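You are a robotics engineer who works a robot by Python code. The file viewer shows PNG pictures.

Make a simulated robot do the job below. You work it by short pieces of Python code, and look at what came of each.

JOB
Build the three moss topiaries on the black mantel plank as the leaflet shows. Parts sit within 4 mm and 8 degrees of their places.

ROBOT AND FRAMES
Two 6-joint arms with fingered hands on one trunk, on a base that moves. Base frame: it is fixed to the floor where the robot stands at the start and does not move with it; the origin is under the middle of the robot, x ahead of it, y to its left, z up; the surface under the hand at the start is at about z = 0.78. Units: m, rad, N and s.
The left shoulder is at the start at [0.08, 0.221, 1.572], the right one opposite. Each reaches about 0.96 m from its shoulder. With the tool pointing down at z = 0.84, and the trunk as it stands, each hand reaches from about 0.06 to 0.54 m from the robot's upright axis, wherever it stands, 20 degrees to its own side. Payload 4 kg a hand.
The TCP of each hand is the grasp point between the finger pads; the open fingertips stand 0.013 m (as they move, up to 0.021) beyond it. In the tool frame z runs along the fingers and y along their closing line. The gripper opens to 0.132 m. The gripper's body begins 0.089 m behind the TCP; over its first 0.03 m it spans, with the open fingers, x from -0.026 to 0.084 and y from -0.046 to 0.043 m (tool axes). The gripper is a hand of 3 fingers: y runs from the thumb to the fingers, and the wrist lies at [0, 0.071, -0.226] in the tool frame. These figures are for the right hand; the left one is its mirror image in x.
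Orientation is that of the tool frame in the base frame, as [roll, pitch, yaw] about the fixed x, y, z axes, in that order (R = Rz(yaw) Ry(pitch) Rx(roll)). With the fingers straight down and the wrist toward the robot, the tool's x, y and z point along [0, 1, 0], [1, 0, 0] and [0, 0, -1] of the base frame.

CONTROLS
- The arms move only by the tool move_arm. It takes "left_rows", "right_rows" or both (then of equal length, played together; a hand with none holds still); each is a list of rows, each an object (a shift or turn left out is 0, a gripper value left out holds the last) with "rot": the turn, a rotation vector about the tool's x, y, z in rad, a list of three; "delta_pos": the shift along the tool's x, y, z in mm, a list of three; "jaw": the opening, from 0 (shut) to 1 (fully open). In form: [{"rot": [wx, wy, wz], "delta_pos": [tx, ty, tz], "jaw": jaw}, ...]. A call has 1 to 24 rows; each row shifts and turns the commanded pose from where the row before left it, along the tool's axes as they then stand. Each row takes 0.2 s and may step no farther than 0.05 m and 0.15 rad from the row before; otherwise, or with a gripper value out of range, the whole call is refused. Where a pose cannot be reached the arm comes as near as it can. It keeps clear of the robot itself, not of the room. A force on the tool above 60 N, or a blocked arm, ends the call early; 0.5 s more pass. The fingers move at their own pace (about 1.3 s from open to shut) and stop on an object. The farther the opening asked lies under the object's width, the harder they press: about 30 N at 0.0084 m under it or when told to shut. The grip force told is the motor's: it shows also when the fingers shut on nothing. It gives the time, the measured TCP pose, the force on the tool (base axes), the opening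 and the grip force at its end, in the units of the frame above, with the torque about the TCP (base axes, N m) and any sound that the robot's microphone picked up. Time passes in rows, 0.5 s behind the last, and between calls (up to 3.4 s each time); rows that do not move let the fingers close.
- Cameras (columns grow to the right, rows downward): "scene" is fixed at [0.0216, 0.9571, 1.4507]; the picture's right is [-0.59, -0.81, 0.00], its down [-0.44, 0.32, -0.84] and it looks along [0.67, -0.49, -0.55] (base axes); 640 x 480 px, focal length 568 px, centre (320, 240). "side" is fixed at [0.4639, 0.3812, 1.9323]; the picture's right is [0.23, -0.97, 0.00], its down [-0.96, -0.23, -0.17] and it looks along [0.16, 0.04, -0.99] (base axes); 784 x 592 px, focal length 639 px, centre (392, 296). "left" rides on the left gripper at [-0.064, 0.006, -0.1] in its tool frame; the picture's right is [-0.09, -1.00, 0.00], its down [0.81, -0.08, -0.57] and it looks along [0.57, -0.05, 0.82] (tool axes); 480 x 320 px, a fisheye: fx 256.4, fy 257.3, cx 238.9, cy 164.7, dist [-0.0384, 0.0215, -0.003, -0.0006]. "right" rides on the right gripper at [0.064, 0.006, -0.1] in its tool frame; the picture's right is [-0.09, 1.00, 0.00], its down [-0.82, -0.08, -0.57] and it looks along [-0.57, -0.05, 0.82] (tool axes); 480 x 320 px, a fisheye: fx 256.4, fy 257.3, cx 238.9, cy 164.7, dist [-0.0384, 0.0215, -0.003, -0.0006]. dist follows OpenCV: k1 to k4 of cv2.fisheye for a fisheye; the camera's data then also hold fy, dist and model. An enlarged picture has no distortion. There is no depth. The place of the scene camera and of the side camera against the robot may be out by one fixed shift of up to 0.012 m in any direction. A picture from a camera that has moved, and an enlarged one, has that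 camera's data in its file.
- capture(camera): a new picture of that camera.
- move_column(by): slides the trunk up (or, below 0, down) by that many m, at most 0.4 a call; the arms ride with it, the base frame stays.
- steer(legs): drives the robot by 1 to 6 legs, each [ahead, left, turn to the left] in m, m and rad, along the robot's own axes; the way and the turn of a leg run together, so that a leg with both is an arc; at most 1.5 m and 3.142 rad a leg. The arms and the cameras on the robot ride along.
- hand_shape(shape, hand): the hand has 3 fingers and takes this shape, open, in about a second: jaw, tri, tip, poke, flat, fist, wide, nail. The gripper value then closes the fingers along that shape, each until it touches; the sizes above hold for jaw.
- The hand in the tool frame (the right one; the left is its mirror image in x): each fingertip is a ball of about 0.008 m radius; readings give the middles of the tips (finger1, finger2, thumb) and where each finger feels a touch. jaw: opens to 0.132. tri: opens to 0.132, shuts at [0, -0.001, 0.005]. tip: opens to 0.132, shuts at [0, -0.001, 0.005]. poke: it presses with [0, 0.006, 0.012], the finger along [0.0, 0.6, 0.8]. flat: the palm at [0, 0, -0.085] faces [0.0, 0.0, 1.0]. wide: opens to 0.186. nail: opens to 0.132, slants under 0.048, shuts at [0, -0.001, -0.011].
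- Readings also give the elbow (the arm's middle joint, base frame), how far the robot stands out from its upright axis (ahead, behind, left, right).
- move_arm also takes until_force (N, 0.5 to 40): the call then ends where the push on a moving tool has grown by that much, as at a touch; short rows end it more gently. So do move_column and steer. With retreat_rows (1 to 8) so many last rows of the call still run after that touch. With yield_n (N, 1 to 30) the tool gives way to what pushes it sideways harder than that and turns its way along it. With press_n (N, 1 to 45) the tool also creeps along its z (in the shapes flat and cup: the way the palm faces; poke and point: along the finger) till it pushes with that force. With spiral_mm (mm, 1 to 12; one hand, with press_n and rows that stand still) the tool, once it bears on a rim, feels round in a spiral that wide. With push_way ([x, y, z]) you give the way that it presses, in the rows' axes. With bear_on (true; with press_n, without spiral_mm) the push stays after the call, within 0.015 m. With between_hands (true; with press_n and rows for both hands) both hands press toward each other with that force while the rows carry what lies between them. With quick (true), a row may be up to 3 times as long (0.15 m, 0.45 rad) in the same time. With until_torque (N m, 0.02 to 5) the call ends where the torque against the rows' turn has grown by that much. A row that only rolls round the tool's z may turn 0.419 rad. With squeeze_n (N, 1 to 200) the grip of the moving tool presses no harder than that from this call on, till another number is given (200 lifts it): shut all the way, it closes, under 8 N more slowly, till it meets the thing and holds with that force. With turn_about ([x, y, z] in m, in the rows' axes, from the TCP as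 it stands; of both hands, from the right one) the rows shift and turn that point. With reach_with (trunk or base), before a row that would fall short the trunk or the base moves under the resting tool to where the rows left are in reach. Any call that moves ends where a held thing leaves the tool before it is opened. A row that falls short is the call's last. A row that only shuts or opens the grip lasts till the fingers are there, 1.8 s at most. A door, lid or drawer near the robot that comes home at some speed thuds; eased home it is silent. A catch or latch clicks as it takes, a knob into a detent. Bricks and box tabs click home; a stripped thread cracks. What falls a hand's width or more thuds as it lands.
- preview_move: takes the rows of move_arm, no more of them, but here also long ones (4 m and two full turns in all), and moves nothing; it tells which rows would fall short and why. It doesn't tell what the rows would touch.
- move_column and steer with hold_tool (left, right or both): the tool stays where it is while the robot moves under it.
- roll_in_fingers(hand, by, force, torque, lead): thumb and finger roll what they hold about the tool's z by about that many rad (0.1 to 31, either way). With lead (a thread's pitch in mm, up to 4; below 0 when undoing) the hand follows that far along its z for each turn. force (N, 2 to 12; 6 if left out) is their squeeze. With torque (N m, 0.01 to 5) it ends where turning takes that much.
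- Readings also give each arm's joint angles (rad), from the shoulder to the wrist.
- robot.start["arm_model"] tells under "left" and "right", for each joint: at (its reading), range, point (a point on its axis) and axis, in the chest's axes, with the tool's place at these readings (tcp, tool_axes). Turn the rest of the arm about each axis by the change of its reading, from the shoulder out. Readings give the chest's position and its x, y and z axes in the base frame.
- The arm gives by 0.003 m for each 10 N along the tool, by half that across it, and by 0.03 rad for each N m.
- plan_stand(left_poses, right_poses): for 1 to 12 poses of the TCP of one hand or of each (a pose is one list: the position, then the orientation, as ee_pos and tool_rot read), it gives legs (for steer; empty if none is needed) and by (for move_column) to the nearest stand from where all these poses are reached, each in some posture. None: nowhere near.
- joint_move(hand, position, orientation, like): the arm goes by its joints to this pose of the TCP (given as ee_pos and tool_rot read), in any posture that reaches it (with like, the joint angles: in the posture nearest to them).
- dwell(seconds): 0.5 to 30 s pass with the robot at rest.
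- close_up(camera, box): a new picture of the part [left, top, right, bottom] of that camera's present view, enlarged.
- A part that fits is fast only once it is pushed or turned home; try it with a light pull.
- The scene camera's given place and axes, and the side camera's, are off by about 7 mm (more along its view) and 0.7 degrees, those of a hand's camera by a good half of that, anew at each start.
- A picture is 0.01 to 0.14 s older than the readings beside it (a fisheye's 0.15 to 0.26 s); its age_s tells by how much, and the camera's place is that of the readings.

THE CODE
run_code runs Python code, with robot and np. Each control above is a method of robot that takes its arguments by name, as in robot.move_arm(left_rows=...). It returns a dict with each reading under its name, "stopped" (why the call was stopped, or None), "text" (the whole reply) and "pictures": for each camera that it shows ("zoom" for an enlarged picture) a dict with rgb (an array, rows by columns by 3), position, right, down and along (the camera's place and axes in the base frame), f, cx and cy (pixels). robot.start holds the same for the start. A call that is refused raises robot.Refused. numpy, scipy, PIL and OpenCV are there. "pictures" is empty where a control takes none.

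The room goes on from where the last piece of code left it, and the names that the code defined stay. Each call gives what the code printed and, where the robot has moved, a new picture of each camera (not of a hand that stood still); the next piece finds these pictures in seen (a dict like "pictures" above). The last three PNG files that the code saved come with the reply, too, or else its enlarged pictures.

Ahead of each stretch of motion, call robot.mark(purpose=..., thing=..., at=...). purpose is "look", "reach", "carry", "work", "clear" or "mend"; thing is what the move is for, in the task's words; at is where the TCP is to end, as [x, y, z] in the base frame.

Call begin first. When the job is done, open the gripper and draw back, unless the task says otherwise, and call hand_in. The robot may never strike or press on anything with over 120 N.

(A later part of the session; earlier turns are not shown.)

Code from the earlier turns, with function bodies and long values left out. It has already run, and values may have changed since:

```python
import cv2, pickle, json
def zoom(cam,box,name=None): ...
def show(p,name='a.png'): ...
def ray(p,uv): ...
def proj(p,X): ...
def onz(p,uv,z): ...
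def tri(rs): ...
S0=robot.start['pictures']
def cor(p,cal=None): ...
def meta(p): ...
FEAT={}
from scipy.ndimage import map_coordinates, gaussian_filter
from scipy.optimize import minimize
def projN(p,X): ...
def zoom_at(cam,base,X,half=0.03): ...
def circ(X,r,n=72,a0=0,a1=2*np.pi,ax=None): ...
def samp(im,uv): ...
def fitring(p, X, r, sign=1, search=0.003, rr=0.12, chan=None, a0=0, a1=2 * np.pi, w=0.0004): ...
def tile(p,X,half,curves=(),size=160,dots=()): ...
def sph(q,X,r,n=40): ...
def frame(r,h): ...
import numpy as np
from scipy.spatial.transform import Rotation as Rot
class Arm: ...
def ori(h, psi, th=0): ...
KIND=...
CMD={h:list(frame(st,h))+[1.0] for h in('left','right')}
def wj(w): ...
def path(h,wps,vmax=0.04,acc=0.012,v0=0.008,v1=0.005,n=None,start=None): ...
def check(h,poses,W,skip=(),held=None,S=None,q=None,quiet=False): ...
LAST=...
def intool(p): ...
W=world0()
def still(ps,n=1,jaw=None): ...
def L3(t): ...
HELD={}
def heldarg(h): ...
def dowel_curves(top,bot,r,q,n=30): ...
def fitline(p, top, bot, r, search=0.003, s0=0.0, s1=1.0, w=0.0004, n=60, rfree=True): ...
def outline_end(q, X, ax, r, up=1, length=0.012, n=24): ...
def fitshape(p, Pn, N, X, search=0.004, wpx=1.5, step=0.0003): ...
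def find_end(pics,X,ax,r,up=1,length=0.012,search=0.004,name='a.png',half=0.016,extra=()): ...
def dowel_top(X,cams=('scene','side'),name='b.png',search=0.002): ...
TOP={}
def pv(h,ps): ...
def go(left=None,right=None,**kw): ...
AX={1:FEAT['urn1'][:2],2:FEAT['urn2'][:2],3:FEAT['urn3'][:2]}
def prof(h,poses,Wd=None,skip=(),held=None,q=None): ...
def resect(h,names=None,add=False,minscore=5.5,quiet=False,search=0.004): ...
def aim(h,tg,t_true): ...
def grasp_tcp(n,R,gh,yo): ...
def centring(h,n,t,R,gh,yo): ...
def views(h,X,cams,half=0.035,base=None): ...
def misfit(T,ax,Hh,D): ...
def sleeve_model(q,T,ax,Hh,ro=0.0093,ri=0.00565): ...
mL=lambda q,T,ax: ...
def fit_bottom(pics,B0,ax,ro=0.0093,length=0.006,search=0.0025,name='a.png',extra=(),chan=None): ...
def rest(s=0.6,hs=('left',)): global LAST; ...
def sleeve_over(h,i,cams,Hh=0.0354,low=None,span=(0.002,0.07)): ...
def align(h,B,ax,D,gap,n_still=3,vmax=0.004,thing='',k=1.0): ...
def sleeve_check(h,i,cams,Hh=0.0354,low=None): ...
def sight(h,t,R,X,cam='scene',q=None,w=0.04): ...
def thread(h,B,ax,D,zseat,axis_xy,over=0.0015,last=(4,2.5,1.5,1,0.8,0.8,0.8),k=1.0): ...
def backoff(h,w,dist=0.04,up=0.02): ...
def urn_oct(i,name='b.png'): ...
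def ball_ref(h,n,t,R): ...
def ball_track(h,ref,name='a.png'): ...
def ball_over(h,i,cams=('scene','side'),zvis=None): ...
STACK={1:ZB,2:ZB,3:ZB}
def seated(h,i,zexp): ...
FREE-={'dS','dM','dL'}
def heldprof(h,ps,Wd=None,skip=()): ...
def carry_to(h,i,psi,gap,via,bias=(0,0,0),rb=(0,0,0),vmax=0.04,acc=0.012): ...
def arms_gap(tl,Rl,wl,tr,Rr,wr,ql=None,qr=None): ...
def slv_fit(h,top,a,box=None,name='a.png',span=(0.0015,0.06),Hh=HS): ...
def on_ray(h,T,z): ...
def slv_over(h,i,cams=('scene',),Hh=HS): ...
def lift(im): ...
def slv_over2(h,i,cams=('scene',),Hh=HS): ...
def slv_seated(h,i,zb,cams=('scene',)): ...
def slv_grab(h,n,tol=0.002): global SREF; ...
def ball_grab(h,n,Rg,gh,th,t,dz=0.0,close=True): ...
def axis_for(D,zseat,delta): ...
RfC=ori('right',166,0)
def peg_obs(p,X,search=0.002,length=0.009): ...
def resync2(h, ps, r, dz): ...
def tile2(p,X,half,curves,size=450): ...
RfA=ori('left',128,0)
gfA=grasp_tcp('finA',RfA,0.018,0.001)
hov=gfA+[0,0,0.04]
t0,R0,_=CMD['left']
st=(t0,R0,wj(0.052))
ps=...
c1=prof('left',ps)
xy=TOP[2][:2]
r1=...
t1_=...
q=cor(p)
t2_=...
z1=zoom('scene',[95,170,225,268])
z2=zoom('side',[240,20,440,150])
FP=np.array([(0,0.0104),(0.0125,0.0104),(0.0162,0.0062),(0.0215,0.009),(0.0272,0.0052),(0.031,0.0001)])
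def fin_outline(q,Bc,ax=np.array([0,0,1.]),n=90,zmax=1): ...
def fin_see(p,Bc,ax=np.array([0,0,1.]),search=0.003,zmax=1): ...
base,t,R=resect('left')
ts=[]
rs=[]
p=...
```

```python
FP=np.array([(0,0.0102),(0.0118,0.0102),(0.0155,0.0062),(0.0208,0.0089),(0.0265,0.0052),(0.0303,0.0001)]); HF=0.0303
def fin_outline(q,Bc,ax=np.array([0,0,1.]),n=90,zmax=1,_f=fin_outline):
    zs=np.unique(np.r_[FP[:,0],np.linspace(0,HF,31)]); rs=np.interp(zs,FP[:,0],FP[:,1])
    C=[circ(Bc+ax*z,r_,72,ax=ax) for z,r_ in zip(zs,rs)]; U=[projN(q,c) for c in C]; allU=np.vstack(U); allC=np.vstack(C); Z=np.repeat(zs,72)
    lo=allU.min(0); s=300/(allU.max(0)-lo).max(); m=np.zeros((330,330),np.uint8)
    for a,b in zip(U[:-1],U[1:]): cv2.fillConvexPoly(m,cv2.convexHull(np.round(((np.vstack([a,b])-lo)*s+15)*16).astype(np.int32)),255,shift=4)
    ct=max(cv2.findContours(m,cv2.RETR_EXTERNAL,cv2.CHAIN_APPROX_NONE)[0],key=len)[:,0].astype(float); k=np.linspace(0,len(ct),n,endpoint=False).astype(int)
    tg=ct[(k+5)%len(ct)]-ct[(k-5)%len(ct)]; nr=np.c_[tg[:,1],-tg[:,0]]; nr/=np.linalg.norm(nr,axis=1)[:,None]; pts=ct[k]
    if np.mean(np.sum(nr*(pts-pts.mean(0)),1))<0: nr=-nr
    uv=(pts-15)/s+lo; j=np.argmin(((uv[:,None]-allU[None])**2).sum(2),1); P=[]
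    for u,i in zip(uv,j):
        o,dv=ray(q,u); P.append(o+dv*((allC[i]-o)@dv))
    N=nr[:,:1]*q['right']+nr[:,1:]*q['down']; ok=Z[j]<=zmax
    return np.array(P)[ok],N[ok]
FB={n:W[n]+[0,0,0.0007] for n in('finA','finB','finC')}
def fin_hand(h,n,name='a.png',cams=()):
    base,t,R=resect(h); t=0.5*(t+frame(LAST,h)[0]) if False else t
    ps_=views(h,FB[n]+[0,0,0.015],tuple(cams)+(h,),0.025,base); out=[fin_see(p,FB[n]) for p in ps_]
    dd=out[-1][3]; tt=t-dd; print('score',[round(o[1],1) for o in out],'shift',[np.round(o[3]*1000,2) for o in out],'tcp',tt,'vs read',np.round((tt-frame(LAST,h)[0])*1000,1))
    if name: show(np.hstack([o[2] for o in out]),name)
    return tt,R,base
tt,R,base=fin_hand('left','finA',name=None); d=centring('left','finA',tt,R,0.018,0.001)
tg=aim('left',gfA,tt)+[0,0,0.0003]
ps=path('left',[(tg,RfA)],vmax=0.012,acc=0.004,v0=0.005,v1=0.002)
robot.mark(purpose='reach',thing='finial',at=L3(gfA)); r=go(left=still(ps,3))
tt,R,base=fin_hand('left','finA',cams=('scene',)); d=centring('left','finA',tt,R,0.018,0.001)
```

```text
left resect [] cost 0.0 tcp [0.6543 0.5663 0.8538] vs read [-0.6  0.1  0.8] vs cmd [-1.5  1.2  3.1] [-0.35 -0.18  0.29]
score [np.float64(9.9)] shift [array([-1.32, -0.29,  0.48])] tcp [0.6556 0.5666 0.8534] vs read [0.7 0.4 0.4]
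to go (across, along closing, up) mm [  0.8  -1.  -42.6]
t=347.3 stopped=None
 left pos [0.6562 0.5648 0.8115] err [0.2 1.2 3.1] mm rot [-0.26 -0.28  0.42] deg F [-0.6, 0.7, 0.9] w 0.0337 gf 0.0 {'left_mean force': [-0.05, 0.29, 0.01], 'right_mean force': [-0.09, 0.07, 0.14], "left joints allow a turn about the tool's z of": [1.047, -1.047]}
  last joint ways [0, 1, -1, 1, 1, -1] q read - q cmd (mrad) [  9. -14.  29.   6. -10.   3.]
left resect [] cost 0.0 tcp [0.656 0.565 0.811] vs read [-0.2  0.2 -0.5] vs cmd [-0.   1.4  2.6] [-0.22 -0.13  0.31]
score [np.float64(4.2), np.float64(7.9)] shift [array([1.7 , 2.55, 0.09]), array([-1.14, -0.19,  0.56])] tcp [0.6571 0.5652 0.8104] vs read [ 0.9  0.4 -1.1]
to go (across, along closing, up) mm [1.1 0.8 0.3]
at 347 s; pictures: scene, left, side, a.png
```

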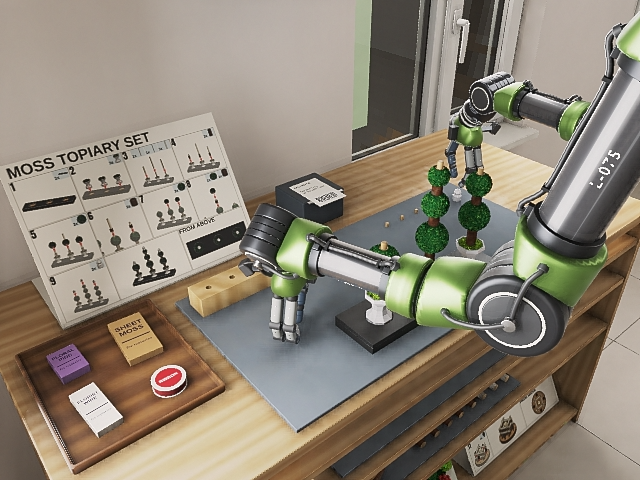

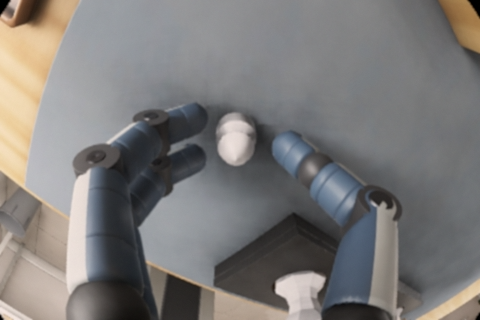

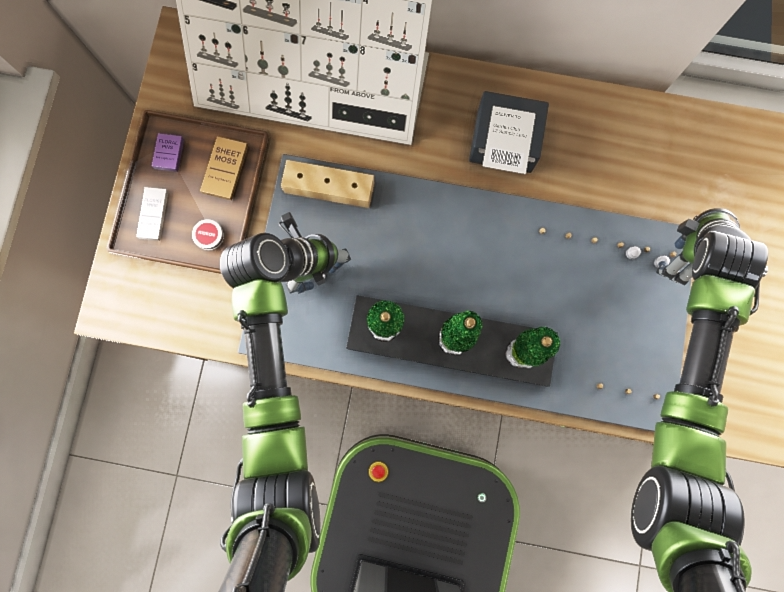

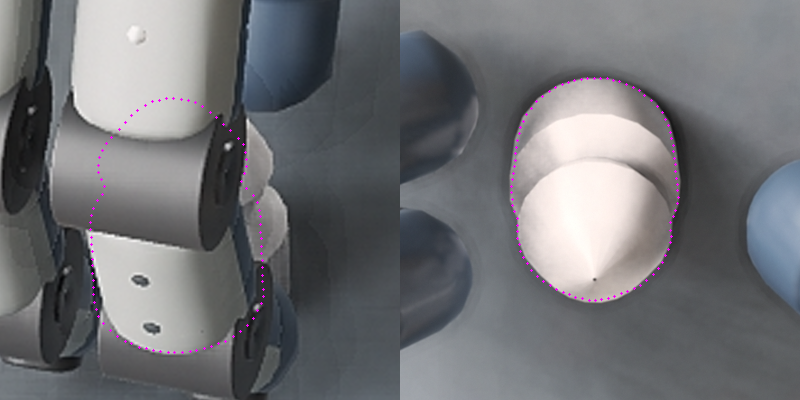

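```python
def fin_box(h,c):
    b=cor(intool(dict(meta(S0[h]),cam=h))); uv=proj(b,c); hw=42; return [round(uv[0]-hw),round(uv[1]-hw),round(uv[0]+hw),round(uv[1]+hw)]
def fin_close(h,n,tt,R):
    b0=R.T@(FB[n]-tt); a0=R.T@[0,0,1.]; box=fin_box(h,b0+a0*0.015); p0=intool(zoom(h,box))
    t0,R0,_=CMD[h]; r=go(**{h:still([(t0,R0,0.0)],1)},squeeze_n=4); FREE.discard(n); p1=intool(zoom(h,box))
    FREF[h]=dict(b=b0,a=a0,box=box,p0=p0); HELD[h]=dict(n=n,top=b0+a0*HF,ax=a0,th=0)
    print('bottom in tool',b0,a0,r[h+'_fingertips'])
    cv=lambda q:[fin_outline(q,b0,a0)[0],circ(b0+a0*0.0118,0.0102,40,ax=a0),circ(b0+a0*0.0208,0.0089,40,ax=a0),(b0+a0*HF)[None]]
    show(np.hstack([tile2(p,b0+a0*0.015,0.02,cv(cor(p)),560) for p in(p0,p1)]),'a.png'); return p1
FREF={}
p1=fin_close('left','finA',tt,R)
```

```text
t=349.1 stopped=None
 left pos [0.6562 0.5649 0.8118] err [0.2 1.3 3.4] mm rot [-0.26 -0.28  0.42] deg F [-1.1, -0.1, 0.5] w 0.0117 gf 3.8 {'left_mean force': [-0.14, 0.09, 0.23], 'left_touch': [[-0.0078, 0.0091, 0.0064], [0.0076, 0.01, 0.0062], [-0.0012, -0.0074, 0.0048]], 'right_mean force': [0.13, 0.15, 0.05], "left joints allow a turn about the tool's z of": [1.047, -1.047]}
  last joint ways [0, 0, 0, 0, 0, 0] q read - q cmd (mrad) [  9. -14.  31.   6. -12.   5.]
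bottom in tool [0.0011 0.0018 0.0217] [ 0.0007 -0.0044 -1.    ] [[-0.012, 0.0135, 0.0052], [0.012, 0.0132, 0.0057], [0.0009, -0.0139, 0.0038]]
at 349 s; pictures: scene, left, side, a.png
```

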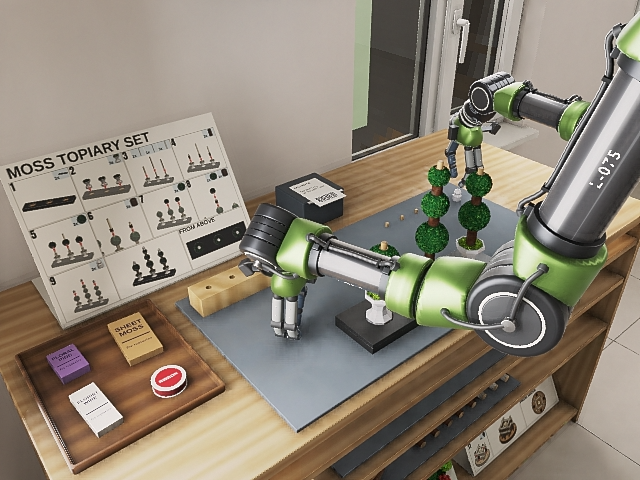

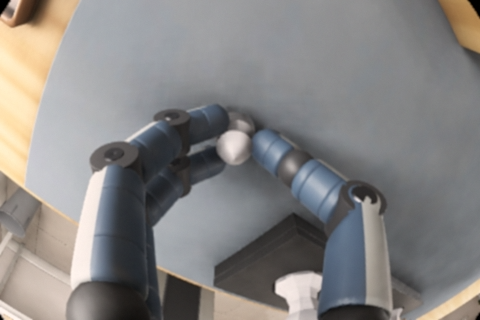

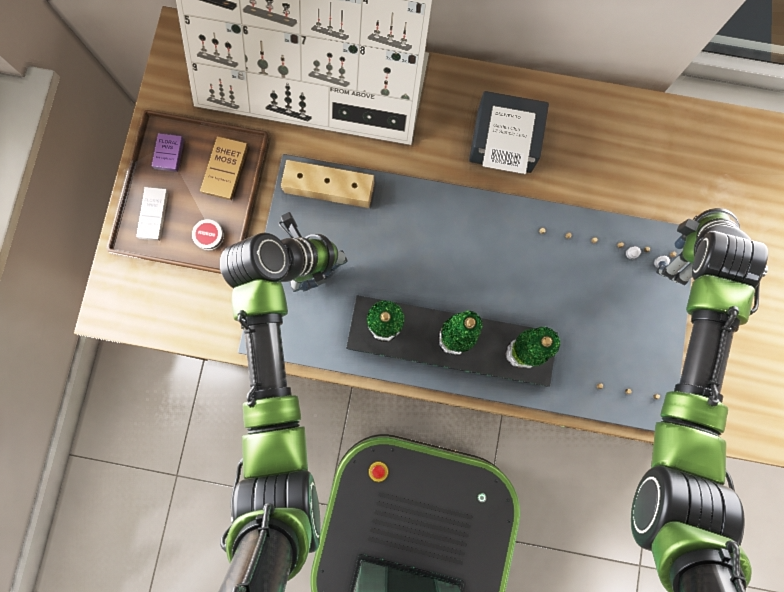

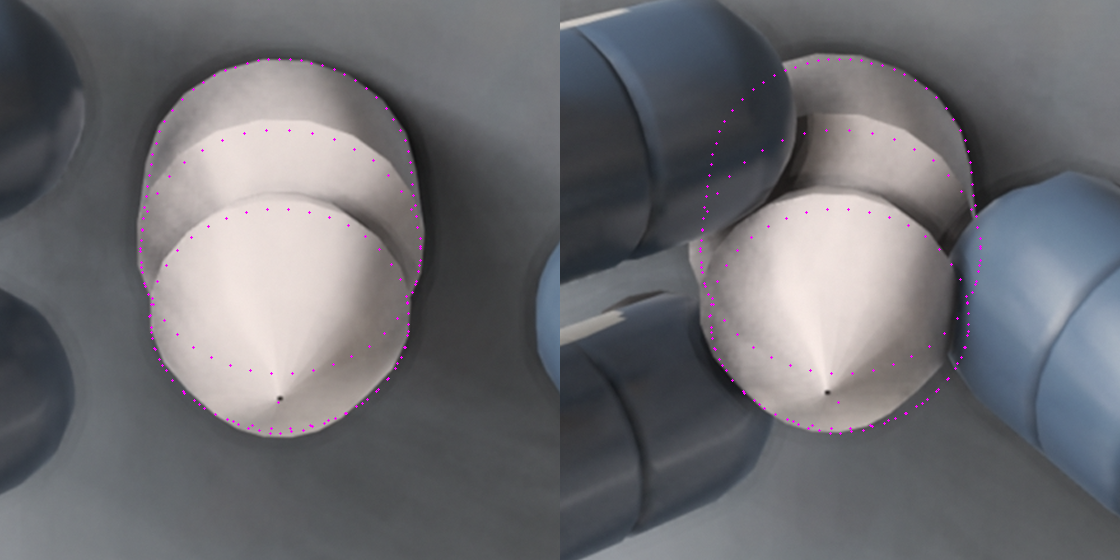

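```python
HELD['left']['top']=HELD['left']['top']+[-0.0004,0.0007,0]
KIND['fin']=(KIND['fin'][0],KIND['fin'][1],HF); print(KIND)
t0,R0,_=CMD['left']
ps,t1,R1=carry_to('left',1,126,0.008,[(t0+[0,0,0.11],R0,0.06),(lambda t:t+[0.022,0.05,0.022],'end',0.04),(lambda t:t+[0,0,0.014],'end',0.012)],bias=(-1.0,-1.2,-2.0),rb=(0.3,0.15,0))
print(len(ps)); c1=prof('left',ps,held=heldarg('left')); c2=heldprof('left',ps); q=check('left',ps,W,held=heldarg('left'),skip=('finA',))
def fin_fit(pics,Bc,ax,span=(0.0015,0.05),fixax=False):
    # 5-dof fit of the outline on colour edges
    Q=[cor(p) for p in pics]; I=[[gaussian_filter(p['rgb'][...,k].astype(float),0.8) for k in range(3)] for p in pics]; c=Bc+ax*0.012
    O=[fin_outline(q,Bc,ax,n=140) for q in Q]; rng=np.random.default_rng(0)
    def sc(v,w,each=False):
        Rr=Rot.from_rotvec([0,0,0] if fixax else [v[3]/50,v[4]/50,0]); out=[]
        for q,ims,(Pn,N) in zip(Q,I,O):
            P=Rr.apply(Pn-c)+c+v[:3]/1000; uv=projN(q,P); nn=projN(q,P+N*0.0002)-uv; nn/=np.linalg.norm(nn,axis=1)[:,None]; wp=max(1.3,w*q['f']/((c-q['position'])@q['along']))
            g=np.sqrt(sum((samp(im,uv+nn*wp)-samp(im,uv-nn*wp))**2 for im in ims)); out.append(np.mean(np.sqrt(g+4)-2))
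        return out if each else -sum(out)+0.02*(v[3]**2+v[4]**2)
    st_=sorted([np.zeros(5)]+[np.r_[rng.uniform(-1,1,3)*span[0]*1000,rng.uniform(-1,1,2)*span[1]*50] for _ in range(150)],key=lambda v:sc(v,0.0007))[:4]; best=[]
    for v in st_:
        for w,sx in((0.0006,0.5),(0.0003,0.2)):
            o=minimize(sc,v,args=(w,),method='Nelder-Mead',options=dict(xatol=0.02,fatol=1e-3,maxfev=300,initial_simplex=v+np.vstack([np.zeros(5),np.eye(5)*sx]))); v=o.x
        best.append((o.fun,tuple(v)))
    best.sort(); v=np.array(best[0][1]); a2=ax if fixax else Rot.from_rotvec([v[3]/50,v[4]/50,0]).apply(ax)
    print('fit',np.round(v,2),np.round(sc(v,0.0003,True),1),'alt',round(best[0][0]-best[1][0],2),np.round(best[1][1],1)); return c+v[:3]/1000-a2*0.012,a2
def fin_over(h,i,cams=('scene',)):
    base,t,R=resect(h); g=HELD[h]; ax=R@g['ax']; Bc=t+R@g['top']-ax*HF; D=TOP[i].copy()
    pics=views(h,Bc+[0,0,0.003],tuple(cams)+(h,),0.03,base)
    B2,ax2=fin_fit(pics,Bc,ax); g['top'],g['ax']=R.T@(B2+ax2*HF-t),R.T@ax2; print('in tool',g['top'],g['ax']); misfit(B2+ax2*HF,ax2,HF,D)
    B3,rs=find_end(pics,B2+ax2*0.0003,ax2,0.0102,length=0.006,search=0.001,name=None); B3=B3-ax2*0.0003; print('direct',np.round((B3-D)*1000,2))
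    ts=[]; sh=[]
    for p in pics:
        q=cor(p); Pn,N=outline_end(q,D-[0,0,0.0012],[0,0,1.],0.005,-1,0.007,32); a,b,rr,s,e=fitline(p,D-[0,0,0.002],D-[0,0,0.009],0.005,0.0015,rfree=False); print(' shaft',p['cam'],np.round((a-D)@e*1000,2),np.round((b-D)@e*1000,2),np.round(e,2),round(s,1))
        ts.append(tile2(p,Bc+[0,0,0.003],0.027,[fin_outline(q,B2,ax2)[0],(B2+ax2*HF)[None],circ(D,0.0038,20),circ(np.r_[D[:2],STACK[i]],0.00715,30)]+dowel_curves(D,D-[0,0,0.01],0.005,q,6),600 if len(pics)<3 else 440))
    show(np.hstack(ts),'a.png'); return ax2,(B2+B3)/2,D,pics
if c1.min()>0.007 and c2.min()>0.003:
    robot.mark(purpose='carry',thing='finial',at=L3(t1)); r=go(left=still(ps,4))
    ax,B,D,pics=fin_over('left',1)
```

```text
{'urn': ('cyl', 0.028, 0.06), 'big': ('sph', 0.03, 0.054), 'med': ('sph', 0.024, 0.042), 'sma': ('sph', 0.019, 0.03), 'fin': ('cyl', 0.0105, 0.0303)}
11
18:mat 40 73 89:bigA 78 61 52 42:dS 32 23 16
held 10:mat 32 65 99 84:bigA 63 51 38:dS 22 13 5
left n=11 ikerr 0.0000 margin 0.24(J6@7) dq 0.11 clear 15mm dS@10 held 6mm dS@10 q [ 0.05 -0.04  0.    2.17  0.57 -1.68  2.35]
t=352.1 stopped=None
 left pos [0.5922 0.4239 0.9916] err [-0.5  1.2  2. ] mm rot [-0.37  0.03  0.36] deg F [0.6, -0.7, 0.5] w 0.0110 gf 3.8 {'left_mean force': [0.25, -0.2, -0.24], 'left_touch': [[-0.0076, 0.0095, 0.006], [0.0057, 0.0089, 0.0056], [-0.0002, -0.0067, 0.0051]], 'right_mean force': [-0.27, 0.11, 0.13], "left joints allow a turn about the tool's z of": [0.524, -0.698]}
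  last joint ways [-1, -1, -1, -1, 1, -1] q read - q cmd (mrad) [ 7. -9. 21.  5. -5.  8.]
left resect [] cost 0.0 tcp [0.5923 0.424  0.992 ] vs read [0.1 0.1 0.4] vs cmd [-0.4  1.4  2.4] [-0.25  0.04  0.36]
fit [ 0.51 -0.5  -0.62 -0.27 -2.26] [3.9 6.9] alt -0.03 [ 0.6 -0.4 -0.5  0.1 -2.1]
in tool [ 0.0012  0.0023 -0.0079] [ 0.0339  0.0267 -0.9991]
bottom minus dowel top mm [-0.42 -0.4   7.81] tilt [-2.4   0.26]
end [0.5915 0.4251 0.9698] miss [0.24 0.24] score [np.float64(5.1), np.float64(6.3)]
direct [-0.19 -0.39  7.61]
 shaft scene -0.3 -0.3 [ 0.69  0.72 -0.  ] 9.6
 shaft left 1.26 0.79 [ 0.65 -0.76  0.  ] 8.7
at 352 s; pictures: scene, left, side, a.png
```

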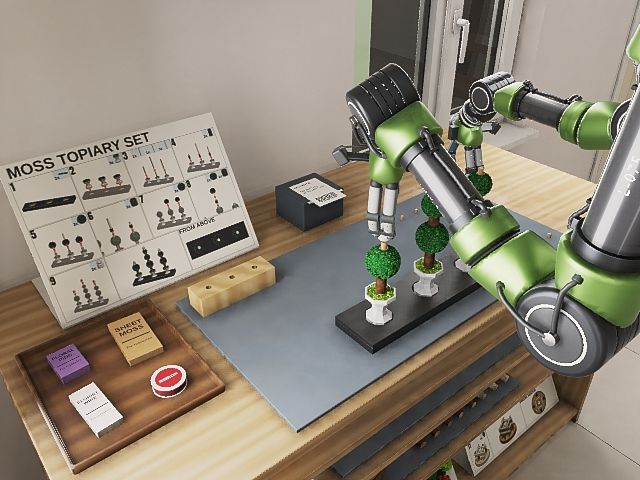

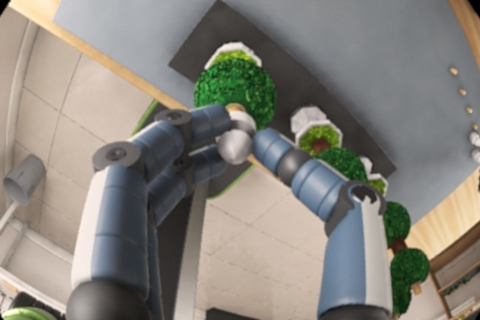

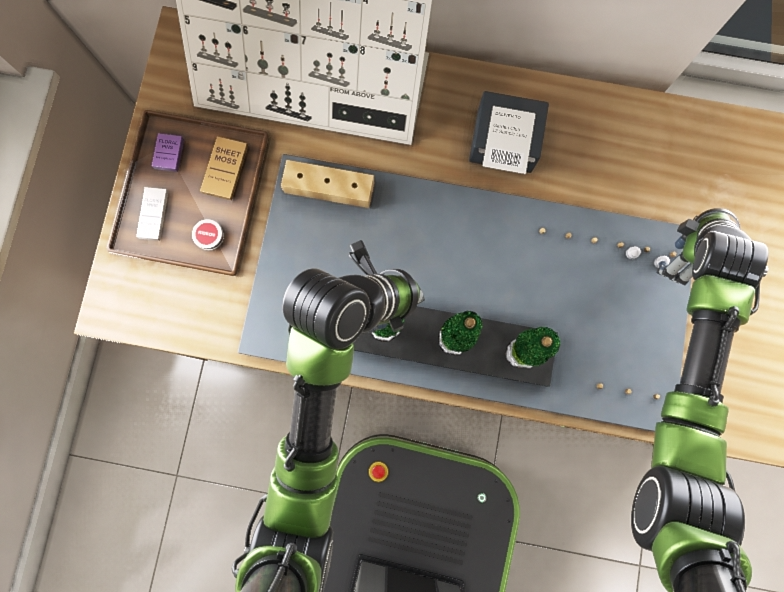

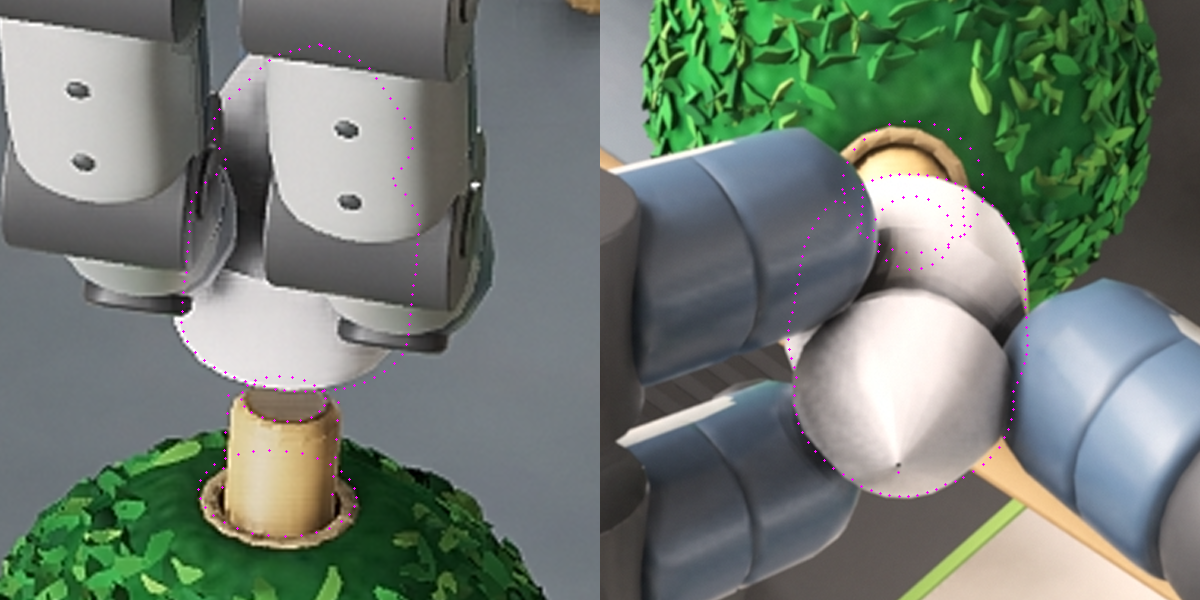

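```python
ps_,ph=pics
def dowel_scene(i,p):
    q=cor(p); X=TOP[i]; Pn,N=outline_end(q,X-[0,0,0.0012],[0,0,1.],0.005,-1,0.007,32); Pn,N=Pn[32:],N[32:]; C=circ(X,0.0038,36); keep=((C-X)@q['along'])<0.001
    Pn=np.vstack([Pn,C[keep]]);N=np.vstack([N,((C-X)/0.0038)[keep]]); uv,s=fitshape(p,Pn,N,X,0.002,step=0.00025); return onz(q,uv,X[2]),s,Pn-X
Y,s,Dl=dowel_scene(1,ps_); print('scene dowel',Y,np.round((Y-TOP[1])*1000,2),s)
Xr=np.r_[TOP[1][:2],0.9513]; Xf,rf,sc_,uv=fitring(ps_,Xr,0.00715,1,search=0.002,rr=0.02,chan=[0.6,0,0.4]); print('scene ring',np.round((Xf-Xr)*1000,2),sc_)
q=cor(ph); C=circ(Xr,0.00715,72); keep=projN(q,C)[:,1]<proj(q,Xr)[1]-0.3*0.00715*q['f']/0.15; uv,s=fitshape(ph,C[keep],((C-Xr)/0.00715)[keep],Xr,0.0025,step=0.0002); Yh=onz(q,uv,Xr[2]); print('hand ring',np.round((Yh-Xr)*1000,2),s)
show(np.hstack([tile2(ps_,TOP[1]+[0,0,0.002],0.016,[Dl+Y,circ(Xf,0.00715,40),outline_end(cor(ps_),B,ax,0.0102,1,0.006)[0]],600),tile2(ph,Xr,0.016,[circ(Yh,0.00715,40),circ(Yh,0.005,30),outline_end(q,B,ax,0.0102,1,0.006)[0]],600)]),'a.png')
```

```text
scene dowel [0.5911 0.4256 0.9619] [-0.65  0.17  0.  ] 8.455121291888062
scene ring [-1.05  0.83  0.  ] 6.027433379633733
hand ring [-1.61  0.68  0.  ] 11.227514553219374
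at 352 s; pictures: a.png
```

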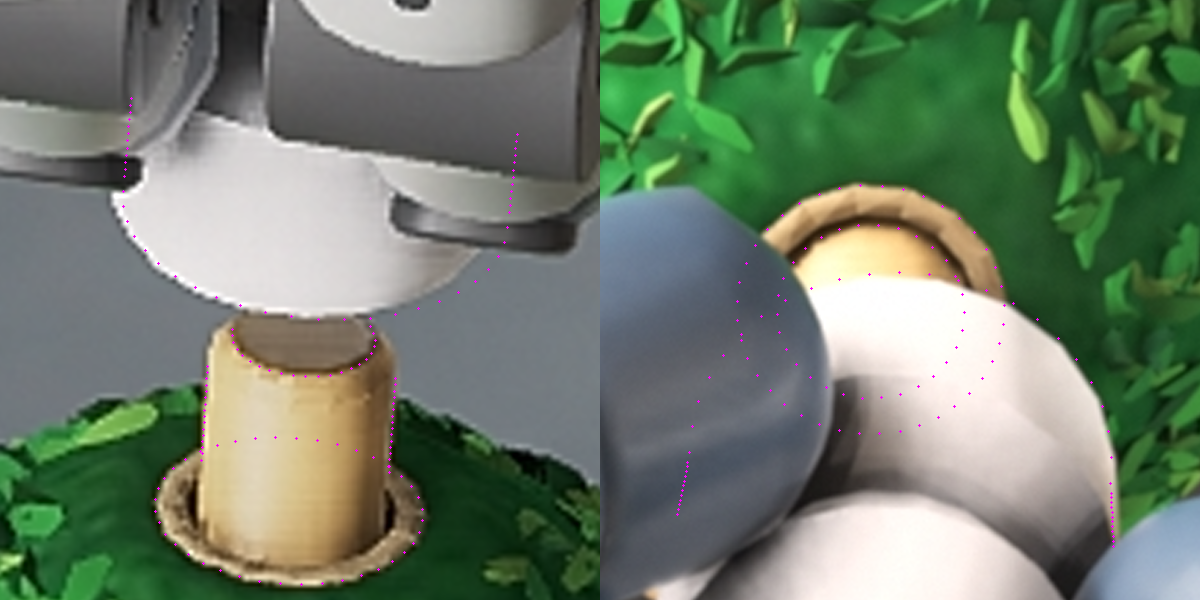

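```python
TOP[1]=Y.copy(); D=TOP[1].copy(); Bc=np.r_[D[:2]+[0.001,-0.0002],B[2]]
ps=thread('left',Bc,ax,D,0.9513,axis_for(D,0.9513,(-0.7,1.3)),over=0.0015,k=0,last=(1.3,1.2,1,1,0.8,0.8))
print(len(ps),np.round(np.diff([CMD['left'][0][2]]+[p[0][2] for p in ps])*1000,1))
robot.mark(purpose='carry',thing='finial',at=L3(ps[-1][0])); r=go(left=ps,until_force=2); resync2('left',ps,r,0.0022)
def fin_seated(h,i,cams=('scene',)):
    base,t,R=resect(h); g=HELD[h]; ax=R@g['ax']; Bc=t+R@g['top']-ax*HF
    pics=views(h,Bc+[0,0,0.008],tuple(cams)+(h,),0.03,base); B2,ax2=fin_fit(pics,Bc,ax); print('finial bottom',B2,'tilt',np.round(np.degrees(ax2[:2]),1),'in tool',R.T@(B2+ax2*HF-t),'over the ball mm',round((B2[2]-STACK[i])*1000,1),'off hole',np.round((B2-FEAT['hole%d'%i])[:2]*1000,1))
    show(np.hstack([tile2(p,Bc+[0,0,0.008],0.027,[fin_outline(cor(p),B2,ax2)[0]],600 if len(pics)<3 else 440) for p in pics]),'a.png'); return B2,ax2
B2,ax2=fin_seated('left',1)
```

```text
14 [-2.1 -2.1 -2.1 -1.3 -1.3 -1.5 -2.  -1.4 -1.3 -1.2 -1.  -1.  -0.8 -0.8]
t=355.2 stopped=None
 left pos [0.5907 0.4251 0.9733] err [-0.2  0.7  3.5] mm rot [-0.37  0.03  0.36] deg F [0.4, 0.1, 1.5] w 0.0110 gf 3.6 {'left_touch': [[-0.0083, 0.008, 0.0063], [0.0073, 0.0087, 0.0061], [-0.0009, -0.0079, 0.0049]], "left joints allow a turn about the tool's z of": [0.524, -0.698]}
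  last joint ways [1, -1, -1, 0, 1, -1] q read - q cmd (mrad) [  6.  -8.  24.   5. -11.  11.]
left resect [] cost 0.0 tcp [0.591  0.4257 0.9729] vs read [ 0.3  0.6 -0.4] vs cmd [0.1 1.3 3.1] [-0.29 -0.04  0.38]
fit [ 0.4   0.3   1.   -0.64  0.88] [5.5 7.1] alt -0.02 [ 0.5  0.4  1.1 -0.7  1. ]
finial bottom [0.5903 0.4269 0.9516] tilt [-1.5  1. ] in tool [ 0.0003  0.0023 -0.0089] over the ball mm -0.0 off hole [ 0.2 -0.9]
at 355 s; pictures: scene, left, side, a.png
```

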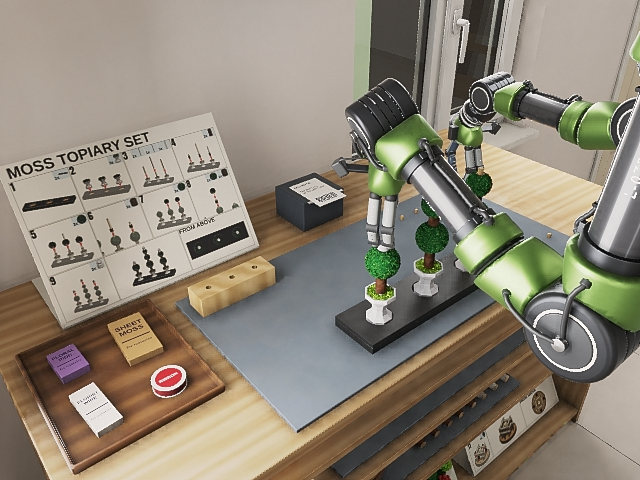

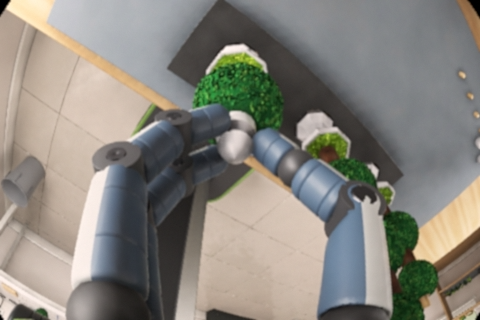

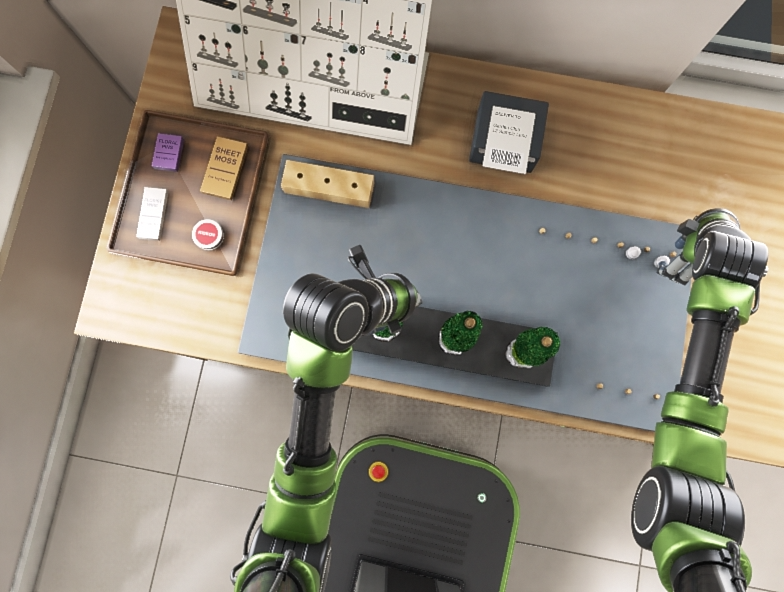

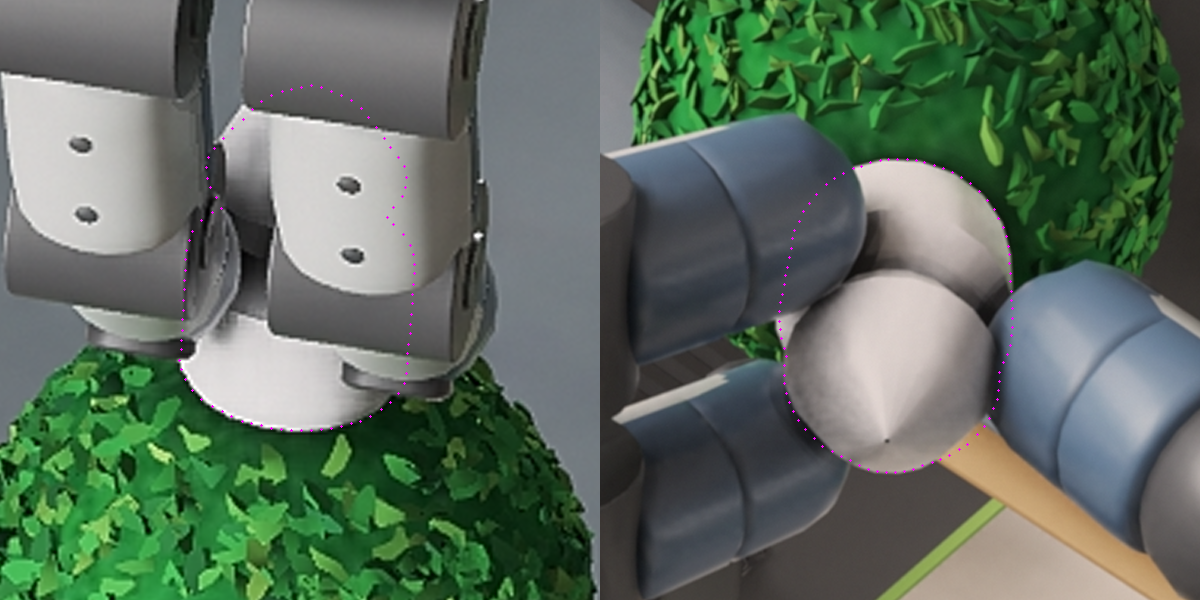

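```python
W['finA']=np.r_[AX[1],0.9516]
t0,R0,_=CMD['left']; st=(t0,R0,wj(0.036)); park=np.r_[0.485,0.61,0.93]; Rp=ori('left',130,0)
ps=[st]+path('left',[(t0+[0,0,0.05],R0,None,0.02),(np.r_[0.53,0.53,1.0],Rp,wj(0.06),0.05),(park,Rp,wj(0.07))],vmax=0.04,acc=0.012,start=st)
print(len(ps)); c1=prof('left',ps); q=check('left',ps,W)
print([round(sight('left',park,Rp,X,q=q,w=0.07)[0]*1000) for X in(TOP[2],TOP[3],TOP[3]+[0,0,0.03],np.r_[AX[1],0.965],FB['finC'],FB['finB'])])
if c1.min()>0.004 and pv('left',ps):
    robot.mark(purpose='clear',thing='finial on the left topiary',at=L3(park)); r=go(left=ps[:1]); HELD.pop('left'); r=go(left=ps[1:])
    tt,R,base=fin_hand('right','finC',name='b.png',cams=('scene','side')); d=centring('right','finC',tt,R,0.018,0.001)
    pics=views('left',np.r_[AX[1],0.96],('scene','side'),0.03); B2,ax2=fin_fit(pics,B2,ax2); print(B2,np.degrees(ax2[:2]),(B2-FEAT['hole1'])[:2]*1000)
    show(np.hstack([tile2(p,B2+[0,0,0.008],0.03,[fin_outline(cor(p),B2,ax2)[0]],450) for p in pics]),'a.png')
```

```text
11
6:finA 6 16 20 18 41 65 87:bigA 103 116 122
left n=11 ikerr 0.0000 margin 0.13(J6@10) dq 0.12 clear 7mm finA@0  q [ 0.73 -0.19  0.    2.13  0.74 -1.87  1.79]
[45, 49, 64, -38, 11, 3]
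t=356.4 stopped=None
 left pos [0.5915 0.4253 0.9734] err [0.6 0.9 3.6] mm rot [-0.37  0.03  0.36] deg F [1.1, 0.1, 0.2] w 0.0356 gf 0.1 {'left_mean force': [-0.28, 0.15, 0.67], 'right_mean force': [-0.07, 0.03, 0.06], "left joints allow a turn about the tool's z of": [0.524, -0.698]}
  last joint ways [0, 0, 0, 0, 0, 0] q read - q cmd (mrad) [ 6. -9. 24.  5. -9.  9.]
t=358.8 stopped=None
 left pos [0.4817 0.6111 0.9306] err [-3.3  1.1  0.6] mm rot [-0.5   0.1   0.31] deg F [-0.3, 0.8, 0.4] w 0.0691 gf 0.1 {"left joints allow a turn about the tool's z of": [0.175, -1.222]}
  last joint ways [1, -1, -1, 1, -1, -1] q read - q cmd (mrad) [ 25. -10.  14.  12. -17.  -6.]
right resect [] cost 0.0 tcp [ 0.825  -0.031   0.8491] vs read [-0.3 -0.5  0.7] vs cmd [-0.4 -0.9 -2.6] [0.23 0.25 0.19]
score [np.float64(7.6), np.float64(8.4), np.float64(11.8)] shift [array([ 0.22, -0.16,  0.5 ]), array([ 0.06, -0.15,  0.08]), array([0.04, 1.22, 0.55])] tcp [ 0.825  -0.0322  0.8485] vs read [-0.3 -1.7  0.1]
to go (across, along closing, up) mm [ -2.2  -0.2 -37.9]
fit [-2.5  -1.79 21.61  0.51  0.22] [ 1.1 12.7] alt -0.0 [-2.5 -1.8 21.6  0.6  0.2]
[0.5877 0.4252 0.9732] [-1.2237  0.4463] [-2.3429 -2.5513]
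at 359 s; pictures: scene, left, side, b.png, a.png
```

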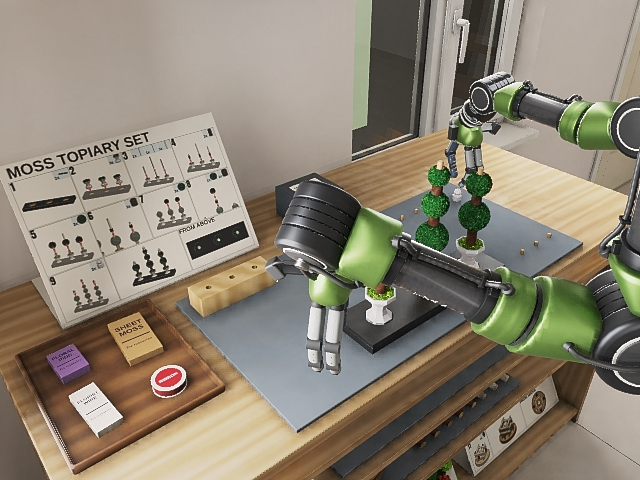

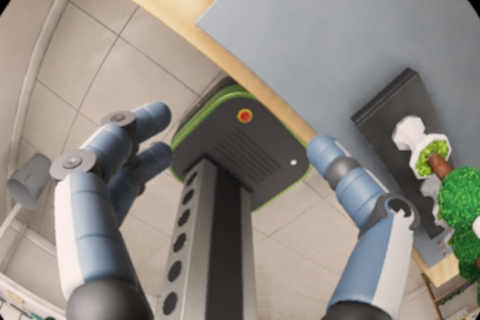

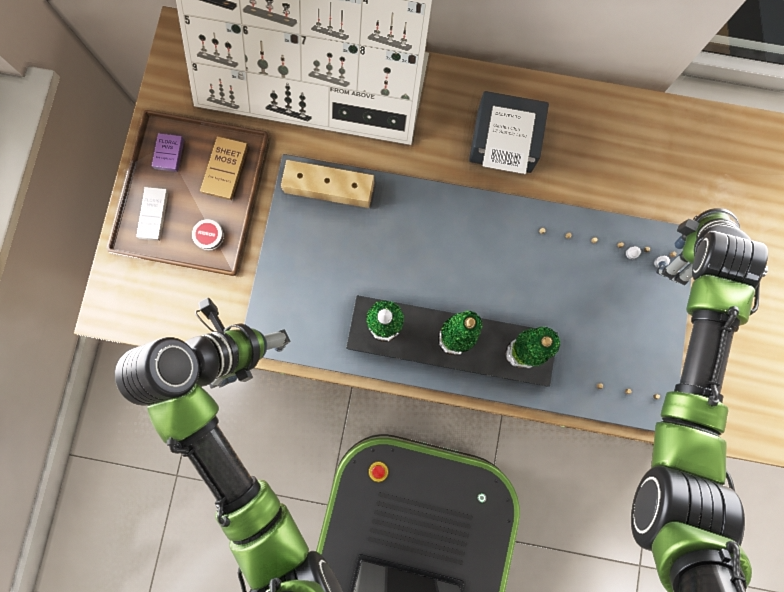

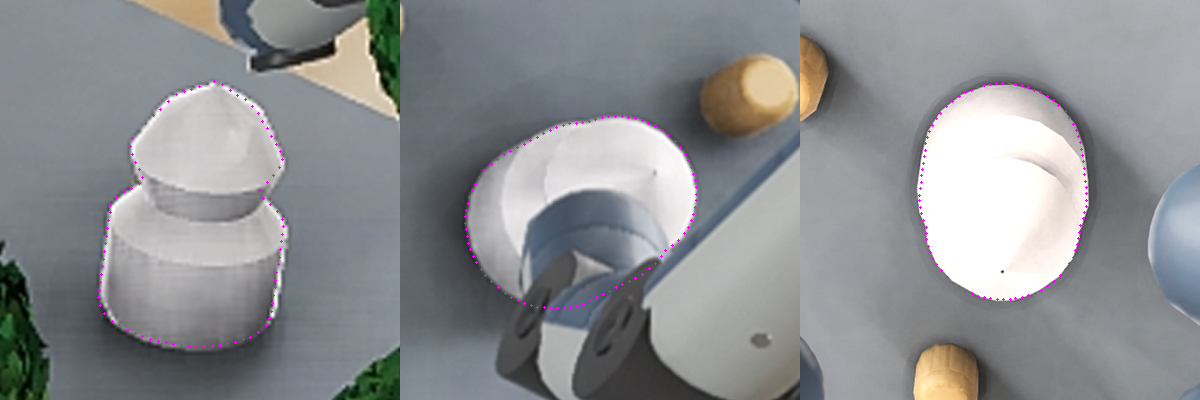

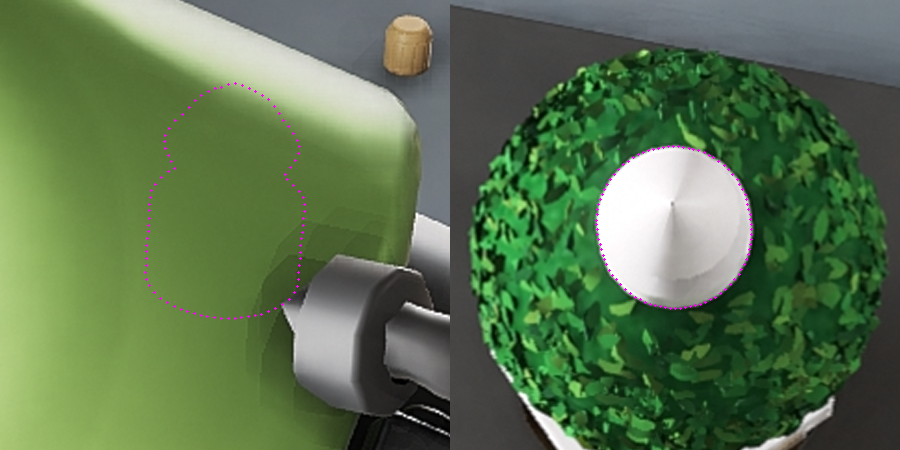

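```python
gfC=grasp_tcp('finC',RfC,0.0183,0.001); tg=aim('right',gfC,tt)
ps=path('right',[(tg,RfC)],vmax=0.012,acc=0.004,v0=0.005,v1=0.002); prof('right',ps,skip=('finC',))
robot.mark(purpose='reach',thing='finial',at=L3(gfC)); r=go(right=still(ps,3))
tt,R,base=fin_hand('right','finC',name='b.png',cams=('scene',)); d=centring('right','finC',tt,R,0.018,0.001)
if np.linalg.norm(d[:2])<0.0022 and abs(d[2])<0.0018: p1=fin_close('right','finC',tt,R)
```

```text
30:finB 23:peg5 13 8 5
t=360.5 stopped=None
 right pos [ 0.8257 -0.0296  0.811 ] err [-0.3 -1.6 -3. ] mm rot [0.17 0.23 0.29] deg F [-0.1, 0.6, 0.6] w 0.0315 gf 0.2 {'left_mean force': [0.21, -0.03, 0.29], 'right_mean force': [-0.26, -0.17, -0.01], "right joints allow a turn about the tool's z of": [1.047, 0.0]}
  last joint ways [0, 1, -1, -1, 1, 1] q read - q cmd (mrad) [  9. -16.  24.  19.  -9. -23.]
right resect [] cost 0.0 tcp [ 0.8262 -0.0291  0.8117] vs read [0.5 0.5 0.7] vs cmd [ 0.2 -1.2 -2.4] [0.2  0.19 0.24]
score [np.float64(6.6), np.float64(10.3)] shift [array([ 0.25, -0.15,  0.53]), array([0.43, 0.85, 0.58])] tcp [ 0.8257 -0.03    0.8111] vs read [ 0.  -0.4  0.1]
to go (across, along closing, up) mm [ 0.2  0.2 -0.5]
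t=362.2 stopped=None
 right pos [ 0.8257 -0.0297  0.8111] err [-0.3 -1.7 -2.9] mm rot [0.17 0.23 0.29] deg F [0.3, 0.1, -0.1] w 0.0116 gf 4.1 {'left_mean force': [-0.09, 0.11, 0.09], 'right_mean force': [-0.15, -0.04, -0.02], 'right_touch': [[0.0063, 0.0078, 0.0055], [-0.0066, 0.0089, 0.0061], [0.0002, -0.008, 0.005]], "right joints allow a turn about the tool's z of": [1.047, 0.0]}
  last joint ways [0, 0, 0, 0, 0, 0] q read - q cmd (mrad) [  9. -16.  26.  19.  -9. -23.]
bottom in tool [0.0002 0.0011 0.0225] [-0.0026  0.004  -1.    ] [[0.0123, 0.0115, 0.0046], [-0.012, 0.0121, 0.0057], [0.0001, -0.0152, 0.0045]]
at 362 s; pictures: scene, right, side, b.png, a.png
```

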